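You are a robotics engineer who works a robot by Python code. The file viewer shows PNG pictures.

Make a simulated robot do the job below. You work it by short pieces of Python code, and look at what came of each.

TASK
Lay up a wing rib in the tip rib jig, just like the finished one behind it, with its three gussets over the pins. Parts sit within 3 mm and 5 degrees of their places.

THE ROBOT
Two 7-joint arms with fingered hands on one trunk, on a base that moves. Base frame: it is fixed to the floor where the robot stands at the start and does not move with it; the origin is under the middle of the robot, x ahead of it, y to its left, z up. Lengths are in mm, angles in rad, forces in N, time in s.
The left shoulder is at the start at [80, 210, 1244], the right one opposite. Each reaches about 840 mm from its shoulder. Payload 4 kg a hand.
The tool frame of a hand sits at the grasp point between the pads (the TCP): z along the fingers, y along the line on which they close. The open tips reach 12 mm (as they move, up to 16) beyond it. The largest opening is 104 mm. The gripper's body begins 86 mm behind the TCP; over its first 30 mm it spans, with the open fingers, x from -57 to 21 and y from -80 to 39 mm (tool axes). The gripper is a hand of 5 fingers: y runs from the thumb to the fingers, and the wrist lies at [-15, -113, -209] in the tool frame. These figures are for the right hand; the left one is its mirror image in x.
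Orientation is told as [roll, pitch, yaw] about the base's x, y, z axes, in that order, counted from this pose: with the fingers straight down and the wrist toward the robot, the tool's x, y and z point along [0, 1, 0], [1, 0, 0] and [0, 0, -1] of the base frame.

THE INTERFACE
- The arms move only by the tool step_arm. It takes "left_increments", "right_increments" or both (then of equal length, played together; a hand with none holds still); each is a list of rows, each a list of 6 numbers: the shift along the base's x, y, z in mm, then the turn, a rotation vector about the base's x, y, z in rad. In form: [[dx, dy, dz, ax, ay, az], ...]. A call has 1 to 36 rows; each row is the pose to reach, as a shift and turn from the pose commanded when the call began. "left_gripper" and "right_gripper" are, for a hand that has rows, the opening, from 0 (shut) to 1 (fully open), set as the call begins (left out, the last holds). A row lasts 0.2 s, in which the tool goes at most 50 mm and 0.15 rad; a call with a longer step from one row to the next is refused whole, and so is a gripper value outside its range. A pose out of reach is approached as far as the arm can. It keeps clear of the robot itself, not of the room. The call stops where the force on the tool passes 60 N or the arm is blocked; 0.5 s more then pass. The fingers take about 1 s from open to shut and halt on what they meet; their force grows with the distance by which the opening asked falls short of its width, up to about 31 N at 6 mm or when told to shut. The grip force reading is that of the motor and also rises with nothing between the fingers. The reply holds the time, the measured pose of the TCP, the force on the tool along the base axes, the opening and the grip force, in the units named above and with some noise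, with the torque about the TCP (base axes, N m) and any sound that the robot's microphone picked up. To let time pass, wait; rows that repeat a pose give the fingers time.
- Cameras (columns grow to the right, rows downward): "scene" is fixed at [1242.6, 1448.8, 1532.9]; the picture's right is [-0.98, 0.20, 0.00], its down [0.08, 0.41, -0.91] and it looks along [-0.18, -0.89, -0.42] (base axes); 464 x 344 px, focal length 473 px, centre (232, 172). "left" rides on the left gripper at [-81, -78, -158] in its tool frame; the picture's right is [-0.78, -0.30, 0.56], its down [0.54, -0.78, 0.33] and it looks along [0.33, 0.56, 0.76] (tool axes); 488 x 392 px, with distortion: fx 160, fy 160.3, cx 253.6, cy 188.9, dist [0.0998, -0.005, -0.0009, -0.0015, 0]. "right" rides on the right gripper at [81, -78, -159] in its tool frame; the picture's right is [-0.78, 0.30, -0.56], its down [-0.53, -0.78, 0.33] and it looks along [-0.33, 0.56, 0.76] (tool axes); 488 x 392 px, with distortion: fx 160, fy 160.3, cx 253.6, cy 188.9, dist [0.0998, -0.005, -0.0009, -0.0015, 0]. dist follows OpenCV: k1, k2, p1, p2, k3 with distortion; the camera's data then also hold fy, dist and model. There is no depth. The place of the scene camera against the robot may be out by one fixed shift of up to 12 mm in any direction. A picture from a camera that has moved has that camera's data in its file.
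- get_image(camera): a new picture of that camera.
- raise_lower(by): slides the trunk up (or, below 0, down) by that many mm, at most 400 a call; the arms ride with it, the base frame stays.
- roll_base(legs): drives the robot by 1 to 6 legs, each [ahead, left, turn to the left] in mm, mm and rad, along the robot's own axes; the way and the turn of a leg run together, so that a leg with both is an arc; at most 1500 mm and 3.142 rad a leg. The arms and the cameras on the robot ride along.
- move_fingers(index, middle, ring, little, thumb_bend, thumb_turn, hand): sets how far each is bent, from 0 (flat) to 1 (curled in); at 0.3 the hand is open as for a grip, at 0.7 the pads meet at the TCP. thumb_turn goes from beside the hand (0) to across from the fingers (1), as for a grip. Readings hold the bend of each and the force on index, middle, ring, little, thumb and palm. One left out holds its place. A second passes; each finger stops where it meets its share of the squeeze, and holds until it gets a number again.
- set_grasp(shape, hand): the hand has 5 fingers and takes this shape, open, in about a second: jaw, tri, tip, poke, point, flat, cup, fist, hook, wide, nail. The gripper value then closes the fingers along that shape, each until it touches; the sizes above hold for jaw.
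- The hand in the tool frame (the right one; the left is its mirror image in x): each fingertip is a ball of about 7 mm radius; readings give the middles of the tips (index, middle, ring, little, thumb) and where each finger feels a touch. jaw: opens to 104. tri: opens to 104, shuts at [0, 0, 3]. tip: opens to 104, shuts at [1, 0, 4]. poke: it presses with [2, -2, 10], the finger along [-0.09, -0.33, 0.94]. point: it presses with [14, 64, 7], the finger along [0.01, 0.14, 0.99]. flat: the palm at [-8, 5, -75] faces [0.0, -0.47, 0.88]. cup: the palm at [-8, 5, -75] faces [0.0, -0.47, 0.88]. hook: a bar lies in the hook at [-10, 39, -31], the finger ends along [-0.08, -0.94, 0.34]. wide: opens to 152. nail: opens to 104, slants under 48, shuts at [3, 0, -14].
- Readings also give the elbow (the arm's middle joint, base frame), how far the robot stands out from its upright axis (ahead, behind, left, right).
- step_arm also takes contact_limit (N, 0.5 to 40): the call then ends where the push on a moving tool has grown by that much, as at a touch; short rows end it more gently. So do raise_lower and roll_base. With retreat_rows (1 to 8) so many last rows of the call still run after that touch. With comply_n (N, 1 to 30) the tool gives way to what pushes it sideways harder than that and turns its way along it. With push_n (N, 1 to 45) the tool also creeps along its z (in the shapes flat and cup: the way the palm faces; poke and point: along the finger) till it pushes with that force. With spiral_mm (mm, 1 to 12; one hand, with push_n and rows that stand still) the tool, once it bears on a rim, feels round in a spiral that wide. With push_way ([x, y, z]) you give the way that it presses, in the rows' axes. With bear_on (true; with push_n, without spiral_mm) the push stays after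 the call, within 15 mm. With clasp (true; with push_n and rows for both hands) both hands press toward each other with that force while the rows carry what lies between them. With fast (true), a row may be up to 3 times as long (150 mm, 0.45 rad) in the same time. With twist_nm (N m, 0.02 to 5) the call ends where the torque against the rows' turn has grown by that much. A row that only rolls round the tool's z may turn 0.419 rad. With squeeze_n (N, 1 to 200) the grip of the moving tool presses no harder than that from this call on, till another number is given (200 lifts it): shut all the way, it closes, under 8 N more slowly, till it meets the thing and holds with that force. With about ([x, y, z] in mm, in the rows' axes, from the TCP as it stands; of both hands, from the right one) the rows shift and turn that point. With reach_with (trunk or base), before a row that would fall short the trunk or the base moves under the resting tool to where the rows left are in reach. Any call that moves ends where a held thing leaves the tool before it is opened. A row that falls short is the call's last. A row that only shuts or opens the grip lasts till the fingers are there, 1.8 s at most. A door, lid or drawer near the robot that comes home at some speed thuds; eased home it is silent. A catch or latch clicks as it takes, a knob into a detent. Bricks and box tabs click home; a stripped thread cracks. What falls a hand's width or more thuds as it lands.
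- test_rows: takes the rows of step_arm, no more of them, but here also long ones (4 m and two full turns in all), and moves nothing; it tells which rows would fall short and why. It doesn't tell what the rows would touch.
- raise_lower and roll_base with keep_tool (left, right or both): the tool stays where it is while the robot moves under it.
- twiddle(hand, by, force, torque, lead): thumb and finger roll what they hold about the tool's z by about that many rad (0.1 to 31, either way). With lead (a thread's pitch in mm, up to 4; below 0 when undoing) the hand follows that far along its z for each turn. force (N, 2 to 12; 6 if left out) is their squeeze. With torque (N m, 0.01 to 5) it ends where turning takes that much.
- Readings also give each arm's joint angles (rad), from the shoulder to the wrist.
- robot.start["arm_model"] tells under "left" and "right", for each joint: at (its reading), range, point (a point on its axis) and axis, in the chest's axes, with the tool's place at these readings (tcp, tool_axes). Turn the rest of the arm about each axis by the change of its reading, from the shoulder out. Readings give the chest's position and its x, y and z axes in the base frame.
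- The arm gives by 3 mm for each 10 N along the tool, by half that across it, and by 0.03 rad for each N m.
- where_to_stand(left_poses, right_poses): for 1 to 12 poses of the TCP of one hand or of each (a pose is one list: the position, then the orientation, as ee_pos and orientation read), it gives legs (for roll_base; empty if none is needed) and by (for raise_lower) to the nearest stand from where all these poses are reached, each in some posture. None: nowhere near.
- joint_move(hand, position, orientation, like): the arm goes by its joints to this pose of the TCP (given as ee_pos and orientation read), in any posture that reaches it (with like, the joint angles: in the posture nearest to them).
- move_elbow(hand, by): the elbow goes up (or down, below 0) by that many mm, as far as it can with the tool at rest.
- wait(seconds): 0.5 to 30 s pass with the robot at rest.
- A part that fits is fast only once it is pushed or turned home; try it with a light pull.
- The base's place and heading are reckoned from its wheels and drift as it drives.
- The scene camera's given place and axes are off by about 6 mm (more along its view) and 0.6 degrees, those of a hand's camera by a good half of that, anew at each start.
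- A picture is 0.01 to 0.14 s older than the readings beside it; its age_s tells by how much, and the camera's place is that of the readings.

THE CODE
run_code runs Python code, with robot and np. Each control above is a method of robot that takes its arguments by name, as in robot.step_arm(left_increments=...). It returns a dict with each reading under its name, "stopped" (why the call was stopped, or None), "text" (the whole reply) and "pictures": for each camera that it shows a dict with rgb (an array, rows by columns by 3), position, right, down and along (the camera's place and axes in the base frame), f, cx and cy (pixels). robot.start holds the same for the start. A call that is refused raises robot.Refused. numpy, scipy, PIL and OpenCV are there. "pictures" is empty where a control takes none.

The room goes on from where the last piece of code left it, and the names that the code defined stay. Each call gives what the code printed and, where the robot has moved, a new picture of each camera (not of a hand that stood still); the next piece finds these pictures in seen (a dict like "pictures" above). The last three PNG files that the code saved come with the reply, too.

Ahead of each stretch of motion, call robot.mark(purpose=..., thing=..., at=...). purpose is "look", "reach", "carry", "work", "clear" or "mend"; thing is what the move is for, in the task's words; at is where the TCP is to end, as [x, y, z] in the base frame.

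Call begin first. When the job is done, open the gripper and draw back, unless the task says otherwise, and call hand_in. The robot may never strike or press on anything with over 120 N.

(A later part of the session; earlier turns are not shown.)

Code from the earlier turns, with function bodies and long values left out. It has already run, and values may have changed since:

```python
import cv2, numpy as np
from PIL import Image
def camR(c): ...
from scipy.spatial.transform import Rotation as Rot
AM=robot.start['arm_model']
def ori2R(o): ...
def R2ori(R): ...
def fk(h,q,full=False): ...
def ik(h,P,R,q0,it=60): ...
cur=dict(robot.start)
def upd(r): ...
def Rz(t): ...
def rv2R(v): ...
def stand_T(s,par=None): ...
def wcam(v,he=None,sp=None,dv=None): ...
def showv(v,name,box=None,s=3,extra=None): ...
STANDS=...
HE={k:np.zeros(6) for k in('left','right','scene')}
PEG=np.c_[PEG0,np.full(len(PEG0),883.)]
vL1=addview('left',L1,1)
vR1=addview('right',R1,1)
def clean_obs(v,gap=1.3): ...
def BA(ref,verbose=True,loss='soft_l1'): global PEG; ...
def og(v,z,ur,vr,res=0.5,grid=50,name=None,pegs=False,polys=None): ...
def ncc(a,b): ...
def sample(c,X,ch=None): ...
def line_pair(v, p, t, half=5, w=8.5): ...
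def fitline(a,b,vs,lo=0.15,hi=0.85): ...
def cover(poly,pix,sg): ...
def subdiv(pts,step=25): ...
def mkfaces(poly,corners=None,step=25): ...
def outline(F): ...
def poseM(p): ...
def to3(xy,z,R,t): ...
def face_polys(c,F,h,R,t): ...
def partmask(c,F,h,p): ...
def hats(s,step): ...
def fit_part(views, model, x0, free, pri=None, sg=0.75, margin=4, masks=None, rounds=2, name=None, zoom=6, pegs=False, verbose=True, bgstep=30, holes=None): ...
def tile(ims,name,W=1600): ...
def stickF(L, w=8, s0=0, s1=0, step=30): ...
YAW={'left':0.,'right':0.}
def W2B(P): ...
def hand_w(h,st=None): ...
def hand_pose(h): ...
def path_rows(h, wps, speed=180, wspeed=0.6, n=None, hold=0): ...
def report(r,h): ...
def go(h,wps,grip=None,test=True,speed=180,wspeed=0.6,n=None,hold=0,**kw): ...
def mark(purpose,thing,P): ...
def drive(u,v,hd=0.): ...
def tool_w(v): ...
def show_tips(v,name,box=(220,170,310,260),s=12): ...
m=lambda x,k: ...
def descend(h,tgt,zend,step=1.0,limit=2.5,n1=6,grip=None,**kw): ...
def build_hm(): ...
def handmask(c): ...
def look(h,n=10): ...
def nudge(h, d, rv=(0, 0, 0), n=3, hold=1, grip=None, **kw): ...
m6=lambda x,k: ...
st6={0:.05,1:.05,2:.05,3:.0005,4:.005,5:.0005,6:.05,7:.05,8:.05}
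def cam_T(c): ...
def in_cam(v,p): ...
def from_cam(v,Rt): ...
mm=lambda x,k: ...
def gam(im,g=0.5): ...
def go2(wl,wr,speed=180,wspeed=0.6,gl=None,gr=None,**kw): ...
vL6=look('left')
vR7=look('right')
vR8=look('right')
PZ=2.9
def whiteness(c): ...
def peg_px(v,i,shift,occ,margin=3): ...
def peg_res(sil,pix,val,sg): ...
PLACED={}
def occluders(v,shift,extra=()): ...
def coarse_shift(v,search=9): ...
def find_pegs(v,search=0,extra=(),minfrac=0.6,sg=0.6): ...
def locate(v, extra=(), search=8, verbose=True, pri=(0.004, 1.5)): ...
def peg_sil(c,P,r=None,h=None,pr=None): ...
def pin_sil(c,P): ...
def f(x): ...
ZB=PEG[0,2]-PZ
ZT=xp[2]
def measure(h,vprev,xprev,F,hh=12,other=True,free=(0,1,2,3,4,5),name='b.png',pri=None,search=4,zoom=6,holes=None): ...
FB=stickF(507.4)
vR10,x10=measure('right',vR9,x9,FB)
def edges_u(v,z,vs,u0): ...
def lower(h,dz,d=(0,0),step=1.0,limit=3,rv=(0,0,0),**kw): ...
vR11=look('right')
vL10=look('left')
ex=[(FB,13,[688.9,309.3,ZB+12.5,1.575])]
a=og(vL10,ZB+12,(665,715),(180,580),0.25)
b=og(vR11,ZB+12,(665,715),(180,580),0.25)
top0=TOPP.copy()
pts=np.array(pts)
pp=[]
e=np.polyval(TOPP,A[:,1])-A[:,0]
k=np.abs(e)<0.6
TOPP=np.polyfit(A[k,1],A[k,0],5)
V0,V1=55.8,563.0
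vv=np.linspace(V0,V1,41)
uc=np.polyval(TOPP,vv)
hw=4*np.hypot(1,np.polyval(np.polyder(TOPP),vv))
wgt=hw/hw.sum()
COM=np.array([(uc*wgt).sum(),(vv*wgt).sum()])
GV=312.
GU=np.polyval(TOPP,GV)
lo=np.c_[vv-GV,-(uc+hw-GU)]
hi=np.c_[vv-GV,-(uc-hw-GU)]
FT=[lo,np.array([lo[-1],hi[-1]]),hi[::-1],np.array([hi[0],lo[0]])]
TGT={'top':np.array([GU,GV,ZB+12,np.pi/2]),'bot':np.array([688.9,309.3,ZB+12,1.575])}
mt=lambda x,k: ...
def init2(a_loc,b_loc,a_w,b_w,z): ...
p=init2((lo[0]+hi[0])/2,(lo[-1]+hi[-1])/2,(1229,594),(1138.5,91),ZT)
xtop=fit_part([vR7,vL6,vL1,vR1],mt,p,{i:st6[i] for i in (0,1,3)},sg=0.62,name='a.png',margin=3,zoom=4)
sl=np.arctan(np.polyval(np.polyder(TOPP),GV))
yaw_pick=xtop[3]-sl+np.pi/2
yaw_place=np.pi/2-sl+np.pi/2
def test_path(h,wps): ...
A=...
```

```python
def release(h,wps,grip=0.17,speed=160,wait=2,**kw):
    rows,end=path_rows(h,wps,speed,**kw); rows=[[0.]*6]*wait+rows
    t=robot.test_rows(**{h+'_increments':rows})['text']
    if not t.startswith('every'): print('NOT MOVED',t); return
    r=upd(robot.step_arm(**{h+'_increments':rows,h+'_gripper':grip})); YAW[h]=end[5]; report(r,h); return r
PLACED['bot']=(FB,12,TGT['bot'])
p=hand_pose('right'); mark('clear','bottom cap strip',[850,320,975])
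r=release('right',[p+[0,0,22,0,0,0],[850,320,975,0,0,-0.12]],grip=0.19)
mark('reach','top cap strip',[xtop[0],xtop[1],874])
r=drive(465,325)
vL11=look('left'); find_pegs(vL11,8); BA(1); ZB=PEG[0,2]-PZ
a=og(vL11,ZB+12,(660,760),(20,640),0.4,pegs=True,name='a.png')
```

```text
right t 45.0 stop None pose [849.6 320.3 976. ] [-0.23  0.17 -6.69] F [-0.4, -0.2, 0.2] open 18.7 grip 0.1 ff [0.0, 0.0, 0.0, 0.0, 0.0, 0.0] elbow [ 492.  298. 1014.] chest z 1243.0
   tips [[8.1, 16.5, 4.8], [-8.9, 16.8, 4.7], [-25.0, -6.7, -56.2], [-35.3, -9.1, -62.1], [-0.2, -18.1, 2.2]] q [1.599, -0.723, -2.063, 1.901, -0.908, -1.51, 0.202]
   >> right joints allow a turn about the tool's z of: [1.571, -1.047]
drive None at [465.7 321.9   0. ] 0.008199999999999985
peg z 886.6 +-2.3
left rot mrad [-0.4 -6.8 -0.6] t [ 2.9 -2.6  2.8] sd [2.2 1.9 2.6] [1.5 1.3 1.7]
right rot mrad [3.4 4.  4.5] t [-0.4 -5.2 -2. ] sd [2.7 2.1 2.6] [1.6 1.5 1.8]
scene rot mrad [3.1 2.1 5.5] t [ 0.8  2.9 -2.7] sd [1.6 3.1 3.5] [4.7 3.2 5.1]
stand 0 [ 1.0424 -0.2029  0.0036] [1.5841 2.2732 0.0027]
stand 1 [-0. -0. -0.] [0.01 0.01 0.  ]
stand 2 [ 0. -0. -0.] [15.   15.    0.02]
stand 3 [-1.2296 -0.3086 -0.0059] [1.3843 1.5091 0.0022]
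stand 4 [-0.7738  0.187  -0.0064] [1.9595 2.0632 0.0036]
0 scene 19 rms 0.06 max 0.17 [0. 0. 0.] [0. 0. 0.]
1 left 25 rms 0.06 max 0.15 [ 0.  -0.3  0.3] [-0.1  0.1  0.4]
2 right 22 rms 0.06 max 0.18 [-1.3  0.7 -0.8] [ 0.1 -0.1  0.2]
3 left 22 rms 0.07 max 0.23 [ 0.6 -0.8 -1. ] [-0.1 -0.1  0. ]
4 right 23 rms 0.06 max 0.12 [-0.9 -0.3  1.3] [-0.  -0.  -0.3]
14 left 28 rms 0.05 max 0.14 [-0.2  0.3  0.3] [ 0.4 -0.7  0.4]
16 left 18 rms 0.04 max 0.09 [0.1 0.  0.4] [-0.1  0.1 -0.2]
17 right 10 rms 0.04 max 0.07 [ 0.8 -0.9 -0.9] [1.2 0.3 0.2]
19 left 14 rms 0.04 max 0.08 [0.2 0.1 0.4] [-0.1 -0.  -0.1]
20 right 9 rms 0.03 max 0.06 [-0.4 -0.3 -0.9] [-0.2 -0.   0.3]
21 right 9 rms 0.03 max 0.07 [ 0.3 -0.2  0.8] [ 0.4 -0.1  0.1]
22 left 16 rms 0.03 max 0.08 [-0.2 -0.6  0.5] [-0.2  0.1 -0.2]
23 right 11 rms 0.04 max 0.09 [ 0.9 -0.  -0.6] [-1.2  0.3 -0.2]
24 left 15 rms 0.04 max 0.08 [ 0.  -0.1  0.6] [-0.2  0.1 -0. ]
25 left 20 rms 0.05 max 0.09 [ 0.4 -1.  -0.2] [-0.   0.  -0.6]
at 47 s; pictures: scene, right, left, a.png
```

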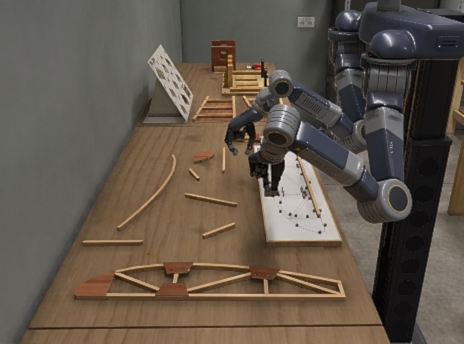

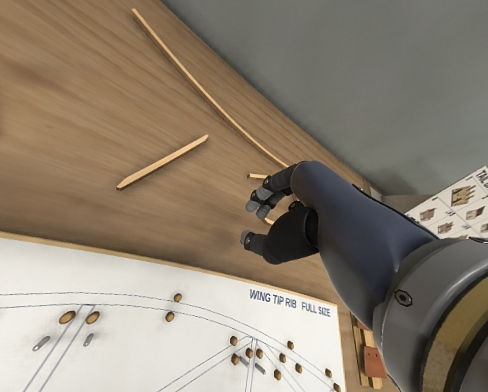

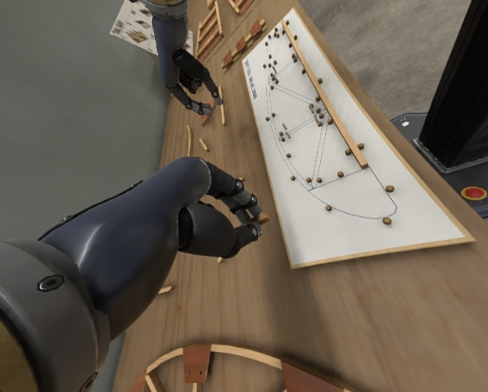

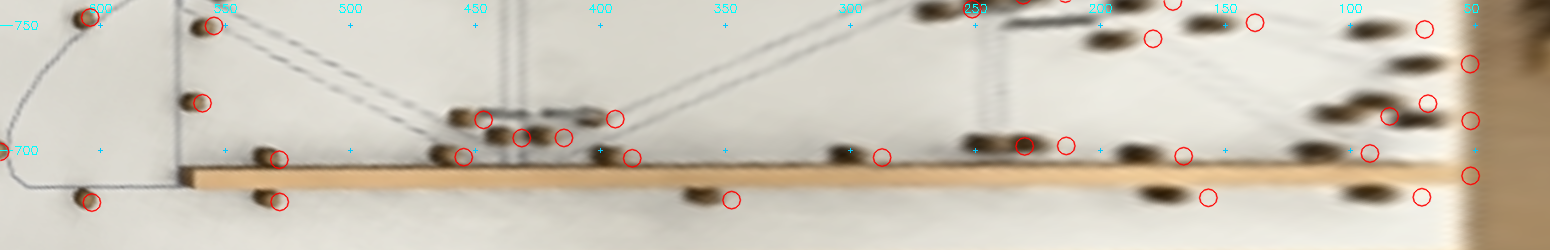

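```python
def overlay(v,items,box,s,name=None,pegs=True):
    c=wcam(v); x0,y0,x1,y1=box
    im=cv2.resize(c['rgb'][y0:y1,x0:x1],None,fx=s,fy=s,interpolation=cv2.INTER_CUBIC).copy(); raw=im.copy()
    def dr(q,col): cv2.polylines(im,[np.round(((np.clip(q,-900,900)-[x0,y0]+.5)*s-.5)*16).astype(np.int32)],True,col,1,cv2.LINE_AA,4)
    for F,h,p in items:
        for q in face_polys(c,F,h,*poseM(p)):
            if q is not None: dr(q,(0,255,0))
    if pegs:
        for P in PEG:
            if (camR(c)@(P-c['position']))[2]>30: dr(peg_sil(c,P),(255,0,0))
    o=np.hstack([raw,im])
    if name: Image.fromarray(o).save(name)
    return o
print(np.round(PEG[[7,8,20,21,32,33,40,41],:2],1).tolist(),ZB)
PLACED['bot'][2][2]=ZB+12
overlay(vL11,[PLACED['bot']],(260,5,315,80),14,'a.png')
S9=look('scene'); overlay(S9,[PLACED['bot']],(280,140,335,230),12,'b.png');
```

```text
[[696.3, 528.4], [679.4, 528.3], [680.2, 347.6], [697.2, 287.3], [697.7, 166.7], [681.1, 156.8], [689.8, 51.9], [681.3, 71.5]] 883.6866219734173
at 47 s; pictures: a.png, b.png
```

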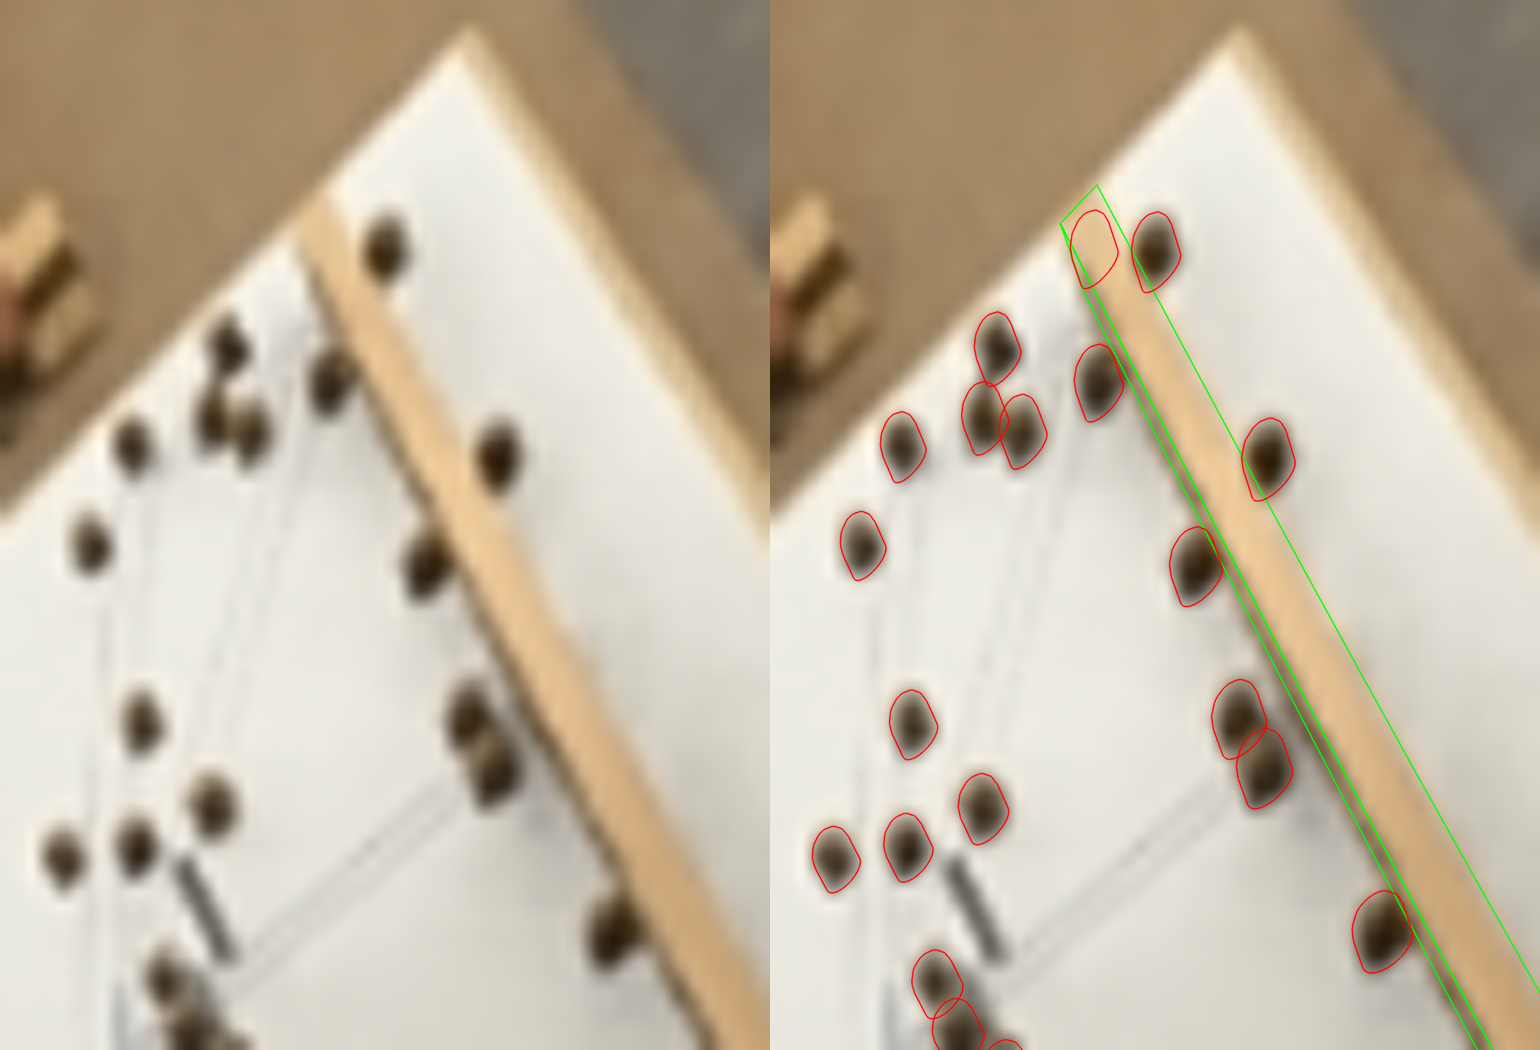

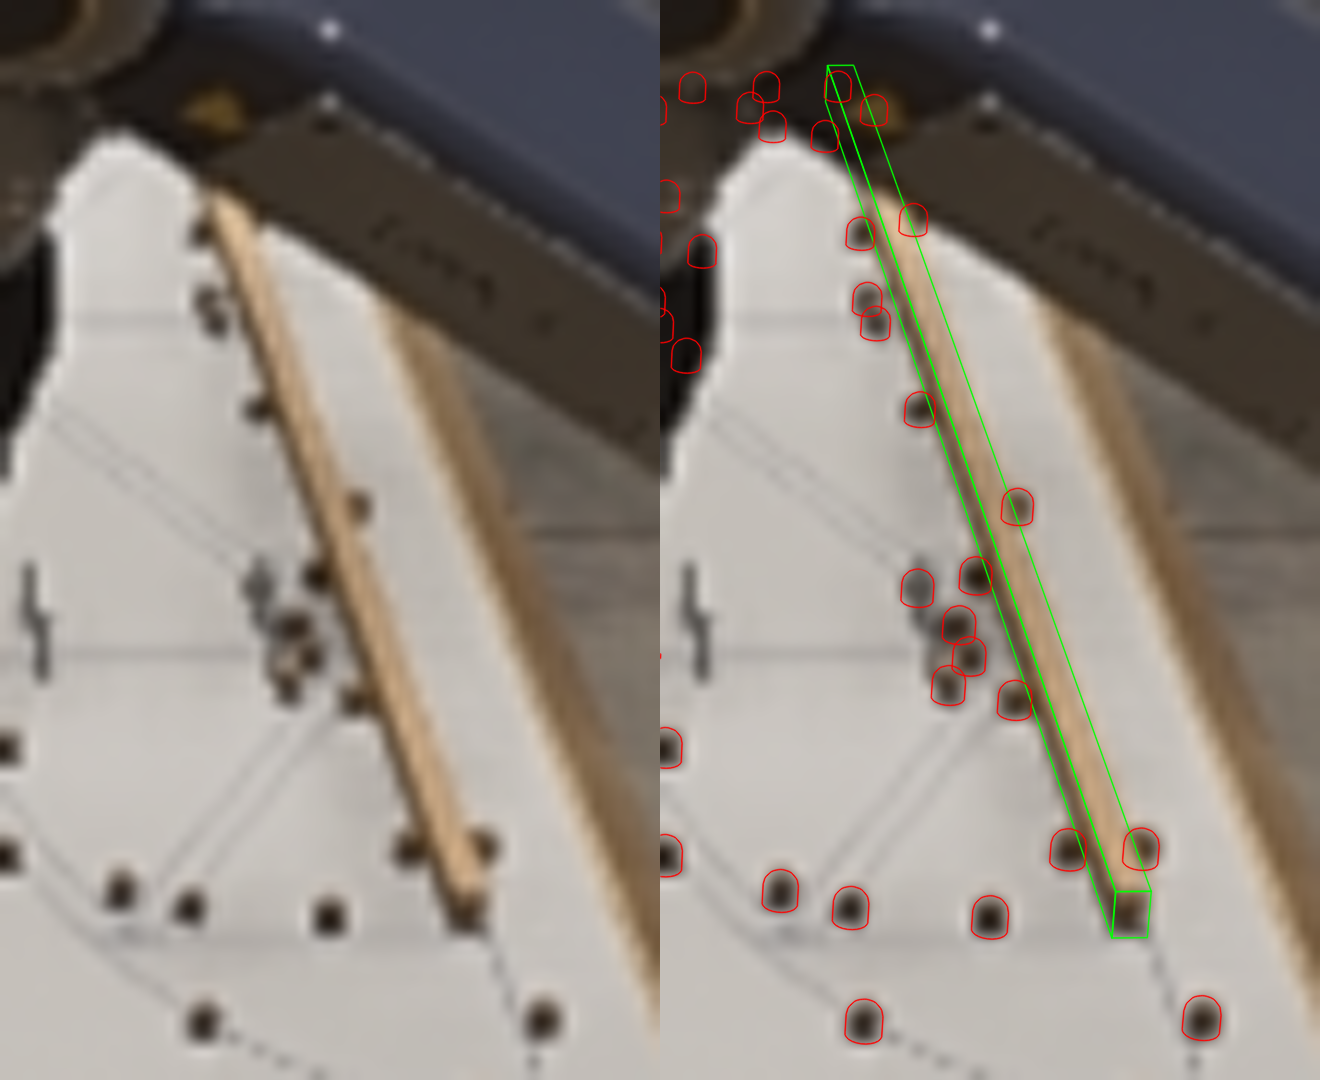

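```python
vR12=look('right'); find_pegs(vR12,6); BA(1,False); find_pegs(vR12,0); BA(1,False); ZB=PEG[0,2]-PZ
print(len(vR12['obs']),ZB,np.round(HE['right'],4),np.round(HE['left'],4),STANDS[-1]['par'])
def chest_T():
    R,t=stand_T(len(STANDS)-1); return R@np.array(cur['chest axes']).T, R@np.array(cur['chest position'])+t
def fkw(h,q):
    Rc,tc=chest_T(); P,R,pts,_=fk(h,q,True); return Rc@P+tc,Rc@R,pts@Rc.T+tc
def ikw(h,pose,q0):
    Rc,tc=chest_T(); return ik(h,Rc.T@(np.array(pose[:3])-tc),Rc.T@ori2R(pose[3:]),q0)
q0=np.array(cur['right_joint angles']); P,R,pts=fkw('right',q0); print(P,pts[3],hand_pose('right'))
goal=[1139,345,935,0,0,yaw_pick]
q1,ok=ikw('right',goal,[0.1,0.9,-0.8,1.0,0.5,-1.1,0.4]); print(np.round(q1,2),ok)
for k in np.linspace(0,1,9):
    P,R,pts=fkw('right',q0+(q1-q0)*k); print(np.round(P),np.round(np.degrees(R2ori(R))),np.round(pts[3]))
A=[[1139,345,935,0,0,yaw_pick],[xtop[0],xtop[1],873,0,0,yaw_pick],[1050,300,960,0,0,yaw_pick]]
B=[[1050-(1050-GU)*k,300+(GV-300)*k,960,0,0,yaw_pick+(yaw_place-yaw_pick)*k] for k in np.linspace(0,1,9)[1:]]+[[GU,GV,891,0,0,yaw_place]]
print(test_path('right',A+B))
```

```text
13 883.7398113731178 [ 0.0031  0.0038  0.0027 -0.2674 -5.8201 -2.0444] [-0.0013 -0.0074 -0.0019  3.3279 -2.4637  2.7325] [-0.8003 -1.2797 -0.0063]
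[889.5897 318.9832 976.6104] [ 529.943   304.1247 1011.7485] [891.8088 320.1036 976.7      0.       0.      -0.1261]
[-0.21  1.13 -0.8   0.71  0.19 -1.27  0.98] True
[890. 319. 977.] [-0. -0. -7.] [ 530.  304. 1012.]
[835. 331. 861.] [-8.  9.  1.] [497. 242. 976.]
[796. 290. 766.] [-16.  17.   4.] [495. 171. 953.]
[797. 221. 705.] [-24.  21.   2.] [522. 107. 944.]
[843. 156. 685.] [-30.  19.  -3.] [575.  60. 950.]
[924. 125. 704.] [-32.  14.  -7.] [642.  41. 970.]
[1018.  145.  757.] [-27.   7. -10.] [ 712.   53. 1003.]
[1098.  222.  835.] [-16.   1. -12.] [ 770.   93. 1049.]
[1139.  345.  935.] [  0.  -0. -13.] [ 805.  154. 1104.]
right hand would fall short: row 1, 2, 3, 4, 5, 6, 7, 8, 9, 10, 11, 12 (row 1: joint 1, 2 at its end (1 is at the shoulder); short by 131.0 mm and 0.052 rad; another posture of the arm reaches the last pose; with reach_with the robot looks for a place from which the rows are in reach)
right fingertips at the last pose, as now bent (base frame): [[823.0, 145.0, 886.0], [828.0, 161.0, 886.0], [856.0, 169.0, 946.0], [861.0, 179.0, 952.0], [859.0, 142.0, 887.0]]
at 47 s; pictures: scene
```

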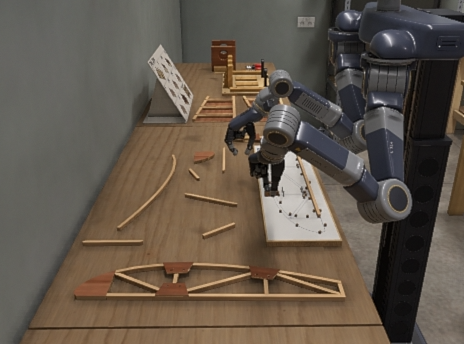

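```python
def jmove(h,pose,like):
    Rs,_=stand_T(len(STANDS)-1); o=R2ori(Rs.T@ori2R(pose[3:]))
    try:
        r=upd(robot.joint_move(hand=h,position=[float(a) for a in W2B(pose[:3])],orientation=[float(a) for a in o],like=[float(a) for a in like]))
    except robot.Refused as e:
        print('refused',e); return None
    YAW[h]=pose[5]; report(r,h); return r
goal=[1100,330,990,0,0,yaw_pick]
q1,ok=ikw('right',goal,[0.3,0.9,-0.8,1.2,0.5,-1.3,0.4]); print(np.round(q1,2),ok,np.round(fkw('right',q1)[2][3]))
mark('reach','top cap strip',[xtop[0],xtop[1],874])
r=jmove('right',goal,q1)
```

```text
[-0.1   1.11 -0.83  1.04  0.22 -1.52  0.98] True [ 805.  123. 1098.]
right t 51.3 stop None pose [1100.5  328.8  990.4] [ -0.4   -0.11 -12.49] F [-0.2, 0.4, 0.3] open 18.7 grip 0.0 ff [0.0, 0.0, 0.1, 0.1, 0.0, 0.1] elbow [ 803.  123. 1094.] chest z 1245.1
   tips [[8.1, 16.5, 4.8], [-8.9, 16.8, 4.7], [-25.0, -6.7, -56.2], [-35.3, -9.1, -62.1], [-0.2, -18.1, 2.2]] q [-0.108, 1.086, -0.794, 1.059, 0.176, -1.529, 0.956]
at 51 s; pictures: scene, right
```

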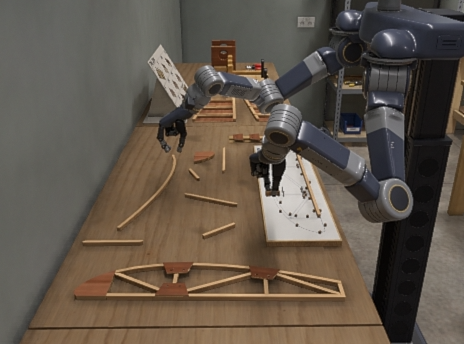

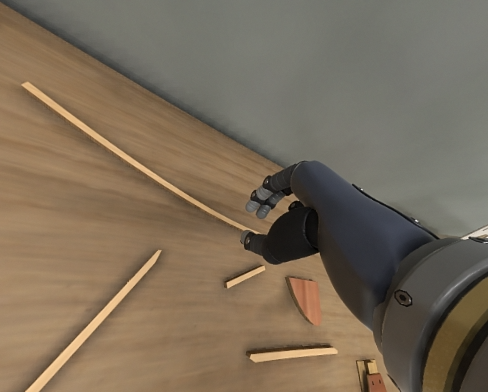

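```python
ZT=ZB-18+11.5
vR13=look('right')
xtop[2]=ZT
xa=fit_part([vR13],mt,xtop,{i:st6[i] for i in (0,1,3)},sg=0.62,name='a.png',margin=4,zoom=4)
yaw_pick=xa[3]-sl+np.pi/2; PIT=-0.08
A=[[xa[0],xa[1],900,0,PIT,yaw_pick],[xa[0],xa[1],871,0,PIT,yaw_pick],[1050,300,960,0,PIT,yaw_pick]]
B=[[1050-(1050-GU)*k,300+(GV-300)*k,960,0,PIT,yaw_pick+(yaw_place-yaw_pick)*k] for k in np.linspace(0,1,9)[1:]]+[[GU,GV,891,0,PIT,yaw_place]]
t=test_path('right',A+B); print(t)
if t.startswith('every'):
    r=go('right',[[xa[0]+1,xa[1],896,0,PIT,yaw_pick]],speed=130)
    vR14=look('right')
    xa2=fit_part([vR14],mt,xa,{i:st6[i] for i in (0,1,3)},sg=0.62,name='b.png',margin=4,zoom=4,pri={1:(xa[1],0.3)})
    print(tool_w(vR14)[0])
```

```text
fit [1137.8334, 343.7928, 877.2398, -1.6812] sd [0.0248, 0.0588, 0.0001] rms [6.15]
right hand would fall short: row 12 (row 12: joint 6, 7 at its end (1 is at the shoulder); short by 55.0 mm and 0.035 rad; another posture of the arm reaches the last pose; with reach_with the robot looks for a place from which the rows are in reach)
right fingertips at the last pose, as now bent (base frame): [[823.0, 148.0, 888.0], [828.0, 164.0, 888.0], [860.0, 171.0, 946.0], [866.0, 181.0, 951.0], [859.0, 145.0, 886.0]]
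at 51 s; pictures: scene, a.png
```

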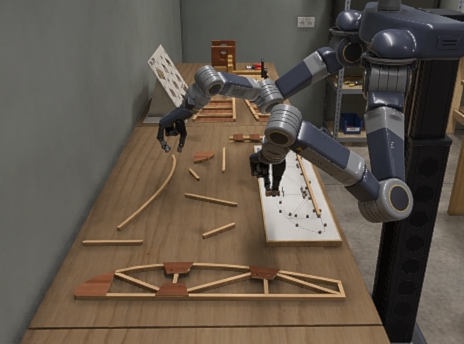

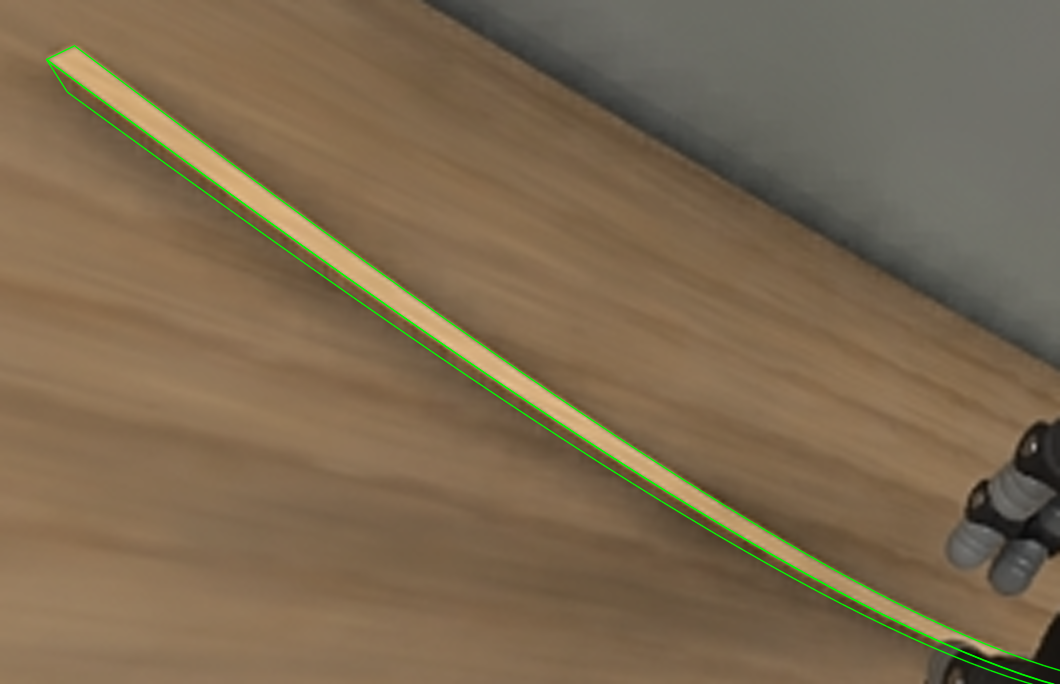

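```python
def margins(h,q):
    lo,hi=np.array(AM[h]['range']).T; return np.minimum(q-lo,hi-q)
def postures(h,pose,dz=0,du=0,dv=0,dh=0,n=60,seed=0):
    Rc,tc=chest_T(); Rc=Rz(dh)@Rc; tc=tc+[du,dv,dz]; rng=np.random.default_rng(seed); lo,hi=np.array(AM[h]['range']).T; out=[]
    for k in range(n):
        q=lo+(hi-lo)*rng.random(7); q[1]=abs(q[1])
        q,ok=ik(h,Rc.T@(np.array(pose[:3])-tc),Rc.T@ori2R(pose[3:]),q)
        if ok and q[1]>0.2: out.append((margins(h,q).min(),q,Rc@fk(h,q,True)[2][3]+tc))
    return sorted(out,key=lambda a:-a[0])
for dz,du,dh in ((0,0,0),(100,0,0),(180,0,0),(100,-45,0),(0,0,0.4),(100,0,0.3)):
    o=postures('right',[GU,GV,891,0,PIT,yaw_place],dz,du,0,dh)
    print(dz,du,dh)
    for a in [a for a in o if a[1][6]>0 and a[1][5]<0][:2]+[a for a in o if a[1][5]>0][:1]: print('   ',round(a[0],2),np.round(a[1],2),np.round(a[2]))
```

```text
0 0 0
    0.57 [ 0.13  1.45 -1.99  1.27 -0.87  1.43  1.06] [ 835.   55. 1217.]
100 0 0
    0.35 [-0.    1.31 -2.21  1.03 -0.77  1.29  0.85] [ 834.   98. 1280.]
180 0 0
    0.43 [-0.02  0.8  -1.43  0.73 -1.64  1.57  0.82] [ 756.   98. 1215.]
100 -45 0
    0.28 [ 0.01  0.96 -1.4   0.8  -1.57  1.73  0.88] [ 740.   90. 1170.]
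0 0 0.4
    0.18 [-0.86  1.46  2.05  1.65 -1.64 -1.8   2.82] [ 692.  450. 1221.]
    0.48 [ 0.71  1.5  -2.09  1.65 -0.92  1.24  1.17] [ 897.   51. 1235.]
100 0 0.3
    0.06 [-0.86  1.25  2.16  1.34 -1.5  -1.66  2.94] [ 701.  416. 1262.]
    0.54 [ 0.57  1.14 -2.02  1.34 -1.2   1.32  1.09] [ 861.   54. 1229.]
at 51 s; pictures: none, as the robot has not moved
```

```python
A=[[xa[0],xa[1],900,0,PIT,yaw_pick],[xa[0],xa[1],871,0,PIT,yaw_pick]]
for ye,nm in ((yaw_place-2*np.pi,'cw'),(yaw_place,'ccw')):
    for (u1,v1,u2,v2,z) in ((1000,300,GU,GV,940),(950,200,850,200,940),(900,150,850,150,940),(850,300,GU,GV,935),(900,350,850,350,935),(850,100,800,200,935)):
        B=[[u1,v1,z,0,PIT,yaw_pick]]+[[u1+(u2-u1)*k,v1+(v2-v1)*k,z,0,PIT,yaw_pick+(ye-yaw_pick)*k] for k in np.linspace(0,1,13)[1:]]+[[GU,GV,z,0,PIT,ye],[GU,GV,889,0,PIT,ye]]
        print(nm,(u1,v1,u2,v2,z),test_path('right',A+B).split('\n')[0][:200])
```

```text
cw (1000, 300, np.float64(794.1568962673102), 312.0, 940) right hand would fall short: row 17 (row 17: joint 7 at its end (1 is at the shoulder); short by 36.0 mm and 0.035 rad; another posture of the arm reaches the last pose; with reach_with the robot look
cw (950, 200, 850, 200, 940) right hand would fall short: row 16, 17 (row 16: joint 6, 7 at its end (1 is at the shoulder); short by 6.0 mm and 0.0 rad; another posture of the arm reaches the last pose; with reach_with the robot 
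cw (900, 150, 850, 150, 940) right hand would fall short: row 16, 17 (row 16: joint 6, 7 at its end (1 is at the shoulder); short by 6.0 mm and 0.0 rad; another posture of the arm reaches the last pose; with reach_with the robot 
cw (850, 300, np.float64(794.1568962673102), 312.0, 935) right hand would fall short: row 17 (row 17: joint 7 at its end (1 is at the shoulder); short by 32.0 mm and 0.035 rad; another posture of the arm reaches the last pose; with reach_with the robot look
cw (900, 350, 850, 350, 935) right hand would fall short: row 14, 15, 16, 17 (row 14: joint 6, 7 at its end (1 is at the shoulder); short by 1.0 mm and 0.122 rad; another posture of the arm reaches the last pose; with reach_with 
cw (850, 100, 800, 200, 935) right hand would fall short: row 16, 17 (row 16: joint 6, 7 at its end (1 is at the shoulder); short by 8.0 mm and 0.0 rad; another posture of the arm reaches the last pose; with reach_with the robot 
ccw (1000, 300, np.float64(794.1568962673102), 312.0, 940) right hand would fall short: row 17 (row 17: joint 6, 7 at its end (1 is at the shoulder); short by 43.0 mm and 0.035 rad; another posture of the arm reaches the last pose; with reach_with the robot l
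ccw (950, 200, 850, 200, 940) right hand would fall short: row 16, 17 (row 16: joint 6, 7 at its end (1 is at the shoulder); short by 11.0 mm and 0.0 rad; another posture of the arm reaches the last pose; with reach_with the robot
ccw (900, 150, 850, 150, 940) right hand would fall short: row 16, 17 (row 16: joint 6, 7 at its end (1 is at the shoulder); short by 9.0 mm and 0.0 rad; another posture of the arm reaches the last pose; with reach_with the robot 
ccw (850, 300, np.float64(794.1568962673102), 312.0, 935) right hand would fall short: row 17 (row 17: joint 6, 7 at its end (1 is at the shoulder); short by 38.0 mm and 0.035 rad; another posture of the arm reaches the last pose; with reach_with the robot l
ccw (900, 350, 850, 350, 935) right hand would fall short: row 15, 16, 17 (row 15: joint 6, 7 at its end (1 is at the shoulder); short by 2.0 mm and 0.349 rad; another posture of the arm reaches the last pose; with reach_with the 
ccw (850, 100, 800, 200, 935) right hand would fall short: row 15, 16, 17 (row 15: joint 1, 2, 6 at its end (1 is at the shoulder); short by 1.0 mm and 0.82 rad; another posture of the arm reaches the last pose; with reach_with th
at 51 s; pictures: scene
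```

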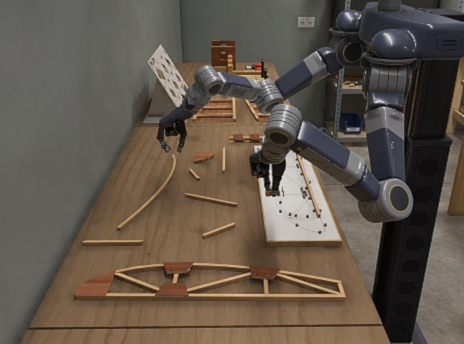

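```python
def ik3(h,pose,q0,dz=0):
    Rc,tc=chest_T(); P=Rc.T@(np.array(pose[:3])-tc-[0,0,dz]); R=Rc.T@ori2R(pose[3:]); q=np.array(q0,float)
    for k in range(60):
        p,r_,pts,axs=fk(h,q,True); e=np.r_[(P-p)/300,Rot.from_matrix(R@r_.T).as_rotvec()]
        if np.linalg.norm(e)<1e-3: return q,True,Rc@pts[3]+tc+[0,0,dz]
        J=np.vstack([np.cross(axs,p-pts).T/300,axs.T]); J[:,2]=0
        dq=J.T@np.linalg.solve(J@J.T+1e-4*np.eye(6),e); n=np.abs(dq).max(); q=q+dq*min(1,0.2/n)
    return q,False,None
def simulate(h,q0,wps,dz=0,n=8,show=False):
    q=np.array(q0,float); wps=np.array(wps,float); worst=np.full(7,9.); zmin=9999
    for a,b in zip(wps[:-1],wps[1:]):
        for k in np.linspace(0,1,n+1)[1:]:
            q,ok,el=ik3(h,a+(b-a)*k,q,dz)
            if not ok: return None
            worst=np.minimum(worst,margins(h,q)); zmin=min(zmin,el[2])
        if show: print(np.round(b[:3]),np.round(q,2),np.round(el))
    return np.round(worst,2),np.round(q,2),round(zmin)
ye=yaw_place-2*np.pi
W=[[xa[0],xa[1],920,0,PIT,yaw_pick],[xa[0],xa[1],871,0,PIT,yaw_pick],[1080,330,940,0,PIT,yaw_pick-0.15],[930,300,945,0,PIT,-1.3],[830,305,945,0,PIT,-2.6],[GU,GV,930,0,PIT,ye],[GU,GV,889,0,PIT,ye]]
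for q3 in (-0.8,-1.2,-1.5,-1.8,-2.0,-2.2):
    q=np.array(cur['right_joint angles'])
    for a in np.linspace(q[2],q3,8): q[2]=a; q,ok,el=ik3('right',W[0],q)
    print(q3,np.round(q,2),np.round(el),simulate('right',q,W))
```

```text
-0.8 [-0.2   1.05 -0.8   0.77  0.07 -1.22  1.03] [ 793.  150. 1085.] (array([ 1.53,  1.12,  1.77,  0.63,  1.57, -0.5 , -1.43]), array([-0.01,  0.71, -0.8 ,  1.27,  1.18, -2.17,  4.31]), 1009)
-1.2 [-0.12  1.17 -1.2   0.77  0.37 -1.19  1.19] [ 816.  126. 1123.] (array([ 1.66,  1.  ,  1.37,  0.63,  1.26, -0.36, -1.46]), array([ 0.14,  0.89, -1.2 ,  1.27,  1.49, -1.96,  4.37]), 1051)
-1.5 [-0.09  1.29 -1.5   0.77  0.62 -1.14  1.3 ] [ 830.  119. 1161.] (array([ 1.66,  0.87,  1.07,  0.63,  1.  , -0.21, -1.42]), array([ 0.2 ,  1.08, -1.5 ,  1.27,  1.76, -1.76,  4.36]), 1104)
-1.8 [-0.1   1.41 -1.8   0.77  0.88 -1.05  1.4 ] [ 839.  123. 1202.] (array([ 1.68,  0.7 ,  0.77,  0.63,  0.7 , -0.04, -1.32]), array([ 0.18,  1.31, -1.8 ,  1.27,  2.06, -1.55,  4.28]), 1171)
-2.0 [-0.13  1.49 -2.    0.77  1.05 -0.98  1.45] [ 841.  133. 1229.] (array([ 1.64,  0.56,  0.57,  0.63,  0.49,  0.08, -1.22]), array([ 0.13,  1.45, -2.  ,  1.27,  2.28, -1.43,  4.2 ]), 1196)
-2.2 [-0.17  1.56 -2.2   0.77  1.23 -0.91  1.5 ] [ 840.  147. 1254.] (array([ 1.58,  0.45,  0.37,  0.63,  0.27,  0.19, -1.1 ]), array([ 0.05,  1.58, -2.2 ,  1.27,  2.5 , -1.32,  4.09]), 1217)
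at 51 s; pictures: none, as the robot has not moved
```

```python
ye=yaw_place
W=[[xa[0],xa[1],920,0,PIT,yaw_pick],[xa[0],xa[1],871,0,PIT,yaw_pick],[1080,330,940,0,PIT,yaw_pick+0.15],[930,300,945,0,PIT,1.2],[830,305,945,0,PIT,2.5],[GU,GV,930,0,PIT,ye],[GU,GV,889,0,PIT,ye]]
for q3 in (-0.8,-1.2,-1.5,-1.8,-2.0,-2.2):
    q=np.array(cur['right_joint angles'])
    for a in np.linspace(q[2],q3,8): q[2]=a; q,ok,el=ik3('right',W[0],q)
    print(q3,np.round(q,2),np.round(el),simulate('right',q,W,show=(q3==-1.8)))
```

```text
-0.8 [-0.2   1.05 -0.8   0.77  0.07 -1.22  1.03] [ 793.  150. 1085.] (array([ 1.45,  1.12,  1.77,  0.63,  1.51, -0.21,  1.03]), array([-0.01,  0.71, -0.8 ,  1.27,  1.18, -2.17, -1.97]), 989)
-1.2 [-0.12  1.17 -1.2   0.77  0.37 -1.19  1.19] [ 816.  126. 1123.] (array([1.24, 1.  , 1.37, 0.63, 1.21, 0.02, 1.09]), array([ 0.14,  0.89, -1.2 ,  1.27,  1.49, -1.96, -1.91]), 1034)
-1.5 [-0.09  1.29 -1.5   0.77  0.62 -1.14  1.3 ] [ 830.  119. 1161.] (array([1.17, 0.89, 1.07, 0.63, 0.94, 0.23, 1.08]), array([ 0.2 ,  1.08, -1.5 ,  1.27,  1.76, -1.76, -1.92]), 1104)
[1138.  344.  871.] [-0.15  1.31 -1.8   0.66  0.82 -0.97  1.42] [ 832.  136. 1173.]
[1080.  330.  940.] [ 0.12  1.45 -1.8   1.21  0.79 -1.11  1.44] [ 835.   56. 1215.]
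[930. 300. 945.] [ 0.67  1.42 -1.8   1.66  1.59 -0.65 -0.29] [ 761.  -88. 1204.]
[830. 305. 945.] [ 0.4   1.46 -1.8   1.4   2.24 -1.33 -1.67] [ 809.  -20. 1216.]
[794. 312. 930.] [ 0.19  1.42 -1.8   1.33  2.16 -1.57 -1.96] [ 829.   38. 1204.]
[794. 312. 889.] [ 0.18  1.31 -1.8   1.27  2.06 -1.55 -2.  ] [ 824.   42. 1171.]
-1.8 [-0.1   1.41 -1.8   0.77  0.88 -1.05  1.4 ] [ 839.  123. 1202.] (array([1.19, 0.71, 0.77, 0.63, 0.62, 0.44, 1.  ]), array([ 0.18,  1.31, -1.8 ,  1.27,  2.06, -1.55, -2.  ]), 1171)
-2.0 [-0.13  1.49 -2.    0.77  1.05 -0.98  1.45] [ 841.  133. 1229.] (array([1.26, 0.54, 0.57, 0.63, 0.37, 0.56, 0.92]), array([ 0.13,  1.45, -2.  ,  1.27,  2.28, -1.43, -2.09]), 1196)
-2.2 [-0.17  1.56 -2.2   0.77  1.23 -0.91  1.5 ] [ 840.  147. 1254.] (array([1.37, 0.36, 0.37, 0.63, 0.07, 0.66, 0.81]), array([ 0.05,  1.58, -2.2 ,  1.27,  2.5 , -1.32, -2.2 ]), 1217)
at 51 s; pictures: none, as the robot has not moved
```

```python
goal=[xa[0],xa[1],930,0,PIT,yaw_pick]
q0=np.array(cur['right_joint angles']); q=q0.copy()
for a in np.linspace(q[2],-1.7,8): q[2]=a; q,ok,el=ik3('right',goal,q)
print([np.round(fkw('right',q0+(q-q0)*k)[0]).tolist() for k in np.linspace(0,1,6)])
r=jmove('right',goal,q)
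print(test_path('right',W[1:3]+[np.array(W[2])*.5+np.array(W[3])*.5]+W[3:]))
vR14=look('right')
xa2=fit_part([vR14],mt,xa,{i:st6[i] for i in (0,1,3)},sg=0.62,name='a.png',margin=4,zoom=4)
print(tool_w(vR14)[0])
```

```text
[[1097.0, 329.0, 992.0], [1099.0, 355.0, 981.0], [1102.0, 369.0, 966.0], [1109.0, 371.0, 950.0], [1120.0, 362.0, 938.0], [1138.0, 344.0, 930.0]]
right t 53.2 stop None pose [1137.8  344.2  930.4] [ -0.06  -4.53 -12.72] F [-0.4, 0.2, -0.8] open 18.7 grip 0.0 ff [0.0, 0.0, 0.1, 0.0, 0.0, 0.1] elbow [ 839.  110. 1178.] chest z 1242.9
   tips [[8.1, 16.5, 4.8], [-8.9, 16.8, 4.7], [-25.0, -6.7, -56.2], [-35.3, -9.1, -62.1], [-0.2, -18.1, 2.2]] q [-0.073, 1.354, -1.6, 0.812, 0.717, -1.145, 1.339]
right hand would fall short: row 7 (row 7: joint 6, 7 at its end (1 is at the shoulder); short by 41.0 mm and 0.0 rad; another posture of the arm reaches the last pose; with reach_with the robot looks for a place from which the rows are in reach)
right fingertips at the last pose, as now bent (base frame): [[823.0, 146.0, 886.0], [828.0, 163.0, 886.0], [860.0, 169.0, 944.0], [866.0, 179.0, 950.0], [859.0, 144.0, 884.0]]
fit [1136.6667, 344.4443, 877.2398, -1.6821] sd [0.0601, 0.2766, 0.0003] rms [6.95]
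[1137.8329  344.1581  930.4   ]
at 53 s; pictures: scene, right, a.png
```

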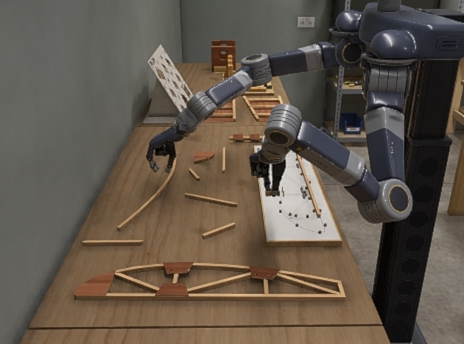

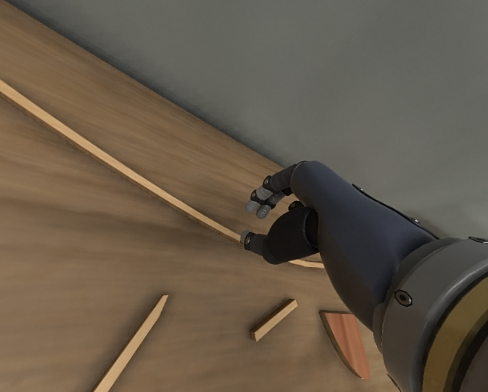

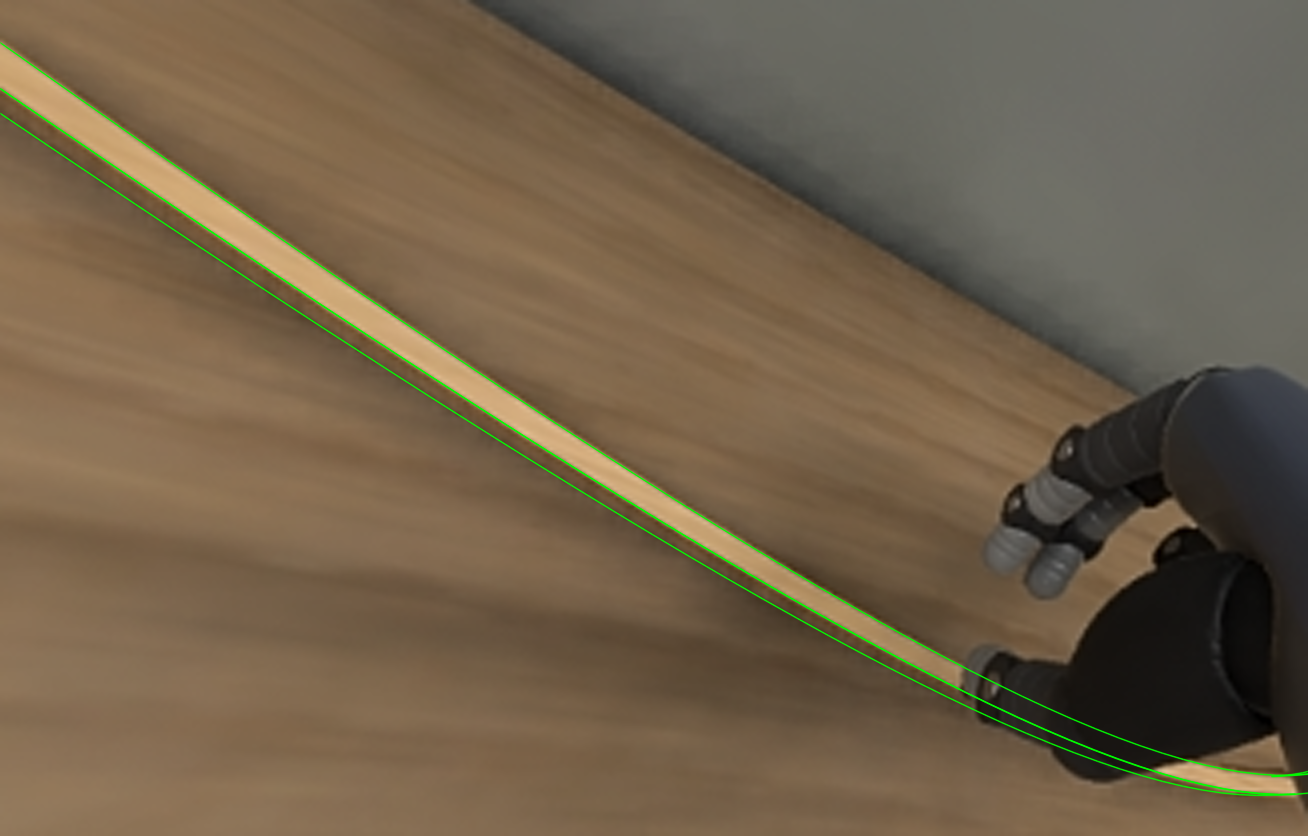

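```python
def test_path(h,wps):
    p0=hand_pose(h); Rs,_=stand_T(len(STANDS)-1); R0=ori2R(p0[3:]); rows=[]; prev=np.zeros(3)
    for q in wps:
        q=np.array(q,float); rv=Rot.from_matrix(Rs.T@ori2R(q[3:])@R0.T@Rs).as_rotvec(); nr=np.linalg.norm(rv)
        if nr>1e-6:
            alt=rv*(1-2*np.pi/nr)
            if np.linalg.norm(alt-prev)<np.linalg.norm(rv-prev): rv=alt
        prev=rv; rows.append(np.r_[Rs.T@(q[:3]-p0[:3]),rv].tolist())
    return robot.test_rows(**{h+'_increments':rows})['text'].split('\n')[0]
t=test_path('right',W[1:3]+[np.array(W[2])*.5+np.array(W[3])*.5]+W[3:]); print(t)
if t.startswith('every'):
    r=descend('right',[1137.3,344.2,878,0,PIT,yaw_pick],865,n1=6)
    vR15=look('right'); show_tips(vR15,'a.png')
    xa3=fit_part([vR15],mt,xa2,{i:st6[i] for i in (0,1,3)},sg=0.62,name='b.png',margin=4,zoom=4,pri={1:(344,0.3)})
```

```text
every row is in reach
right t 57.1 stop stopped in row 12 (right hand): the force on the tool changed by as much as was asked; the commanded pose now lies on the row's line, as far along as the tool got pose [1140.1  342.1  873.8] [ -0.06  -4.41 -12.72] F [0.8, -0.2, -0.8] open 20.9 grip 0.1 ff [0.0, 0.0, 0.1, 0.0, 0.0, 0.1] elbow [ 831.  124. 1153.] chest z 1242.3
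   tips [[8.1, 16.5, 4.8], [-8.9, 16.8, 4.7], [-25.0, -6.7, -56.2], [-35.3, -9.1, -62.1], [0.0, -16.8, 1.7]] q [-0.119, 1.265, -1.634, 0.702, 0.674, -1.037, 1.375]
   >> right joints allow a turn about the tool's z of: [0.524, -0.873]
   >> stopped in row 12 (right hand): the force on the tool changed by as much as was asked; the commanded pose now lies on the row's line, as far along as the tool got
fit [1136.4992, 343.6694, 877.2398, -1.6808] sd [0.069, 0.2801, 0.0003] rms [5.73]
at 57 s; pictures: scene, right, a.png, b.png
```

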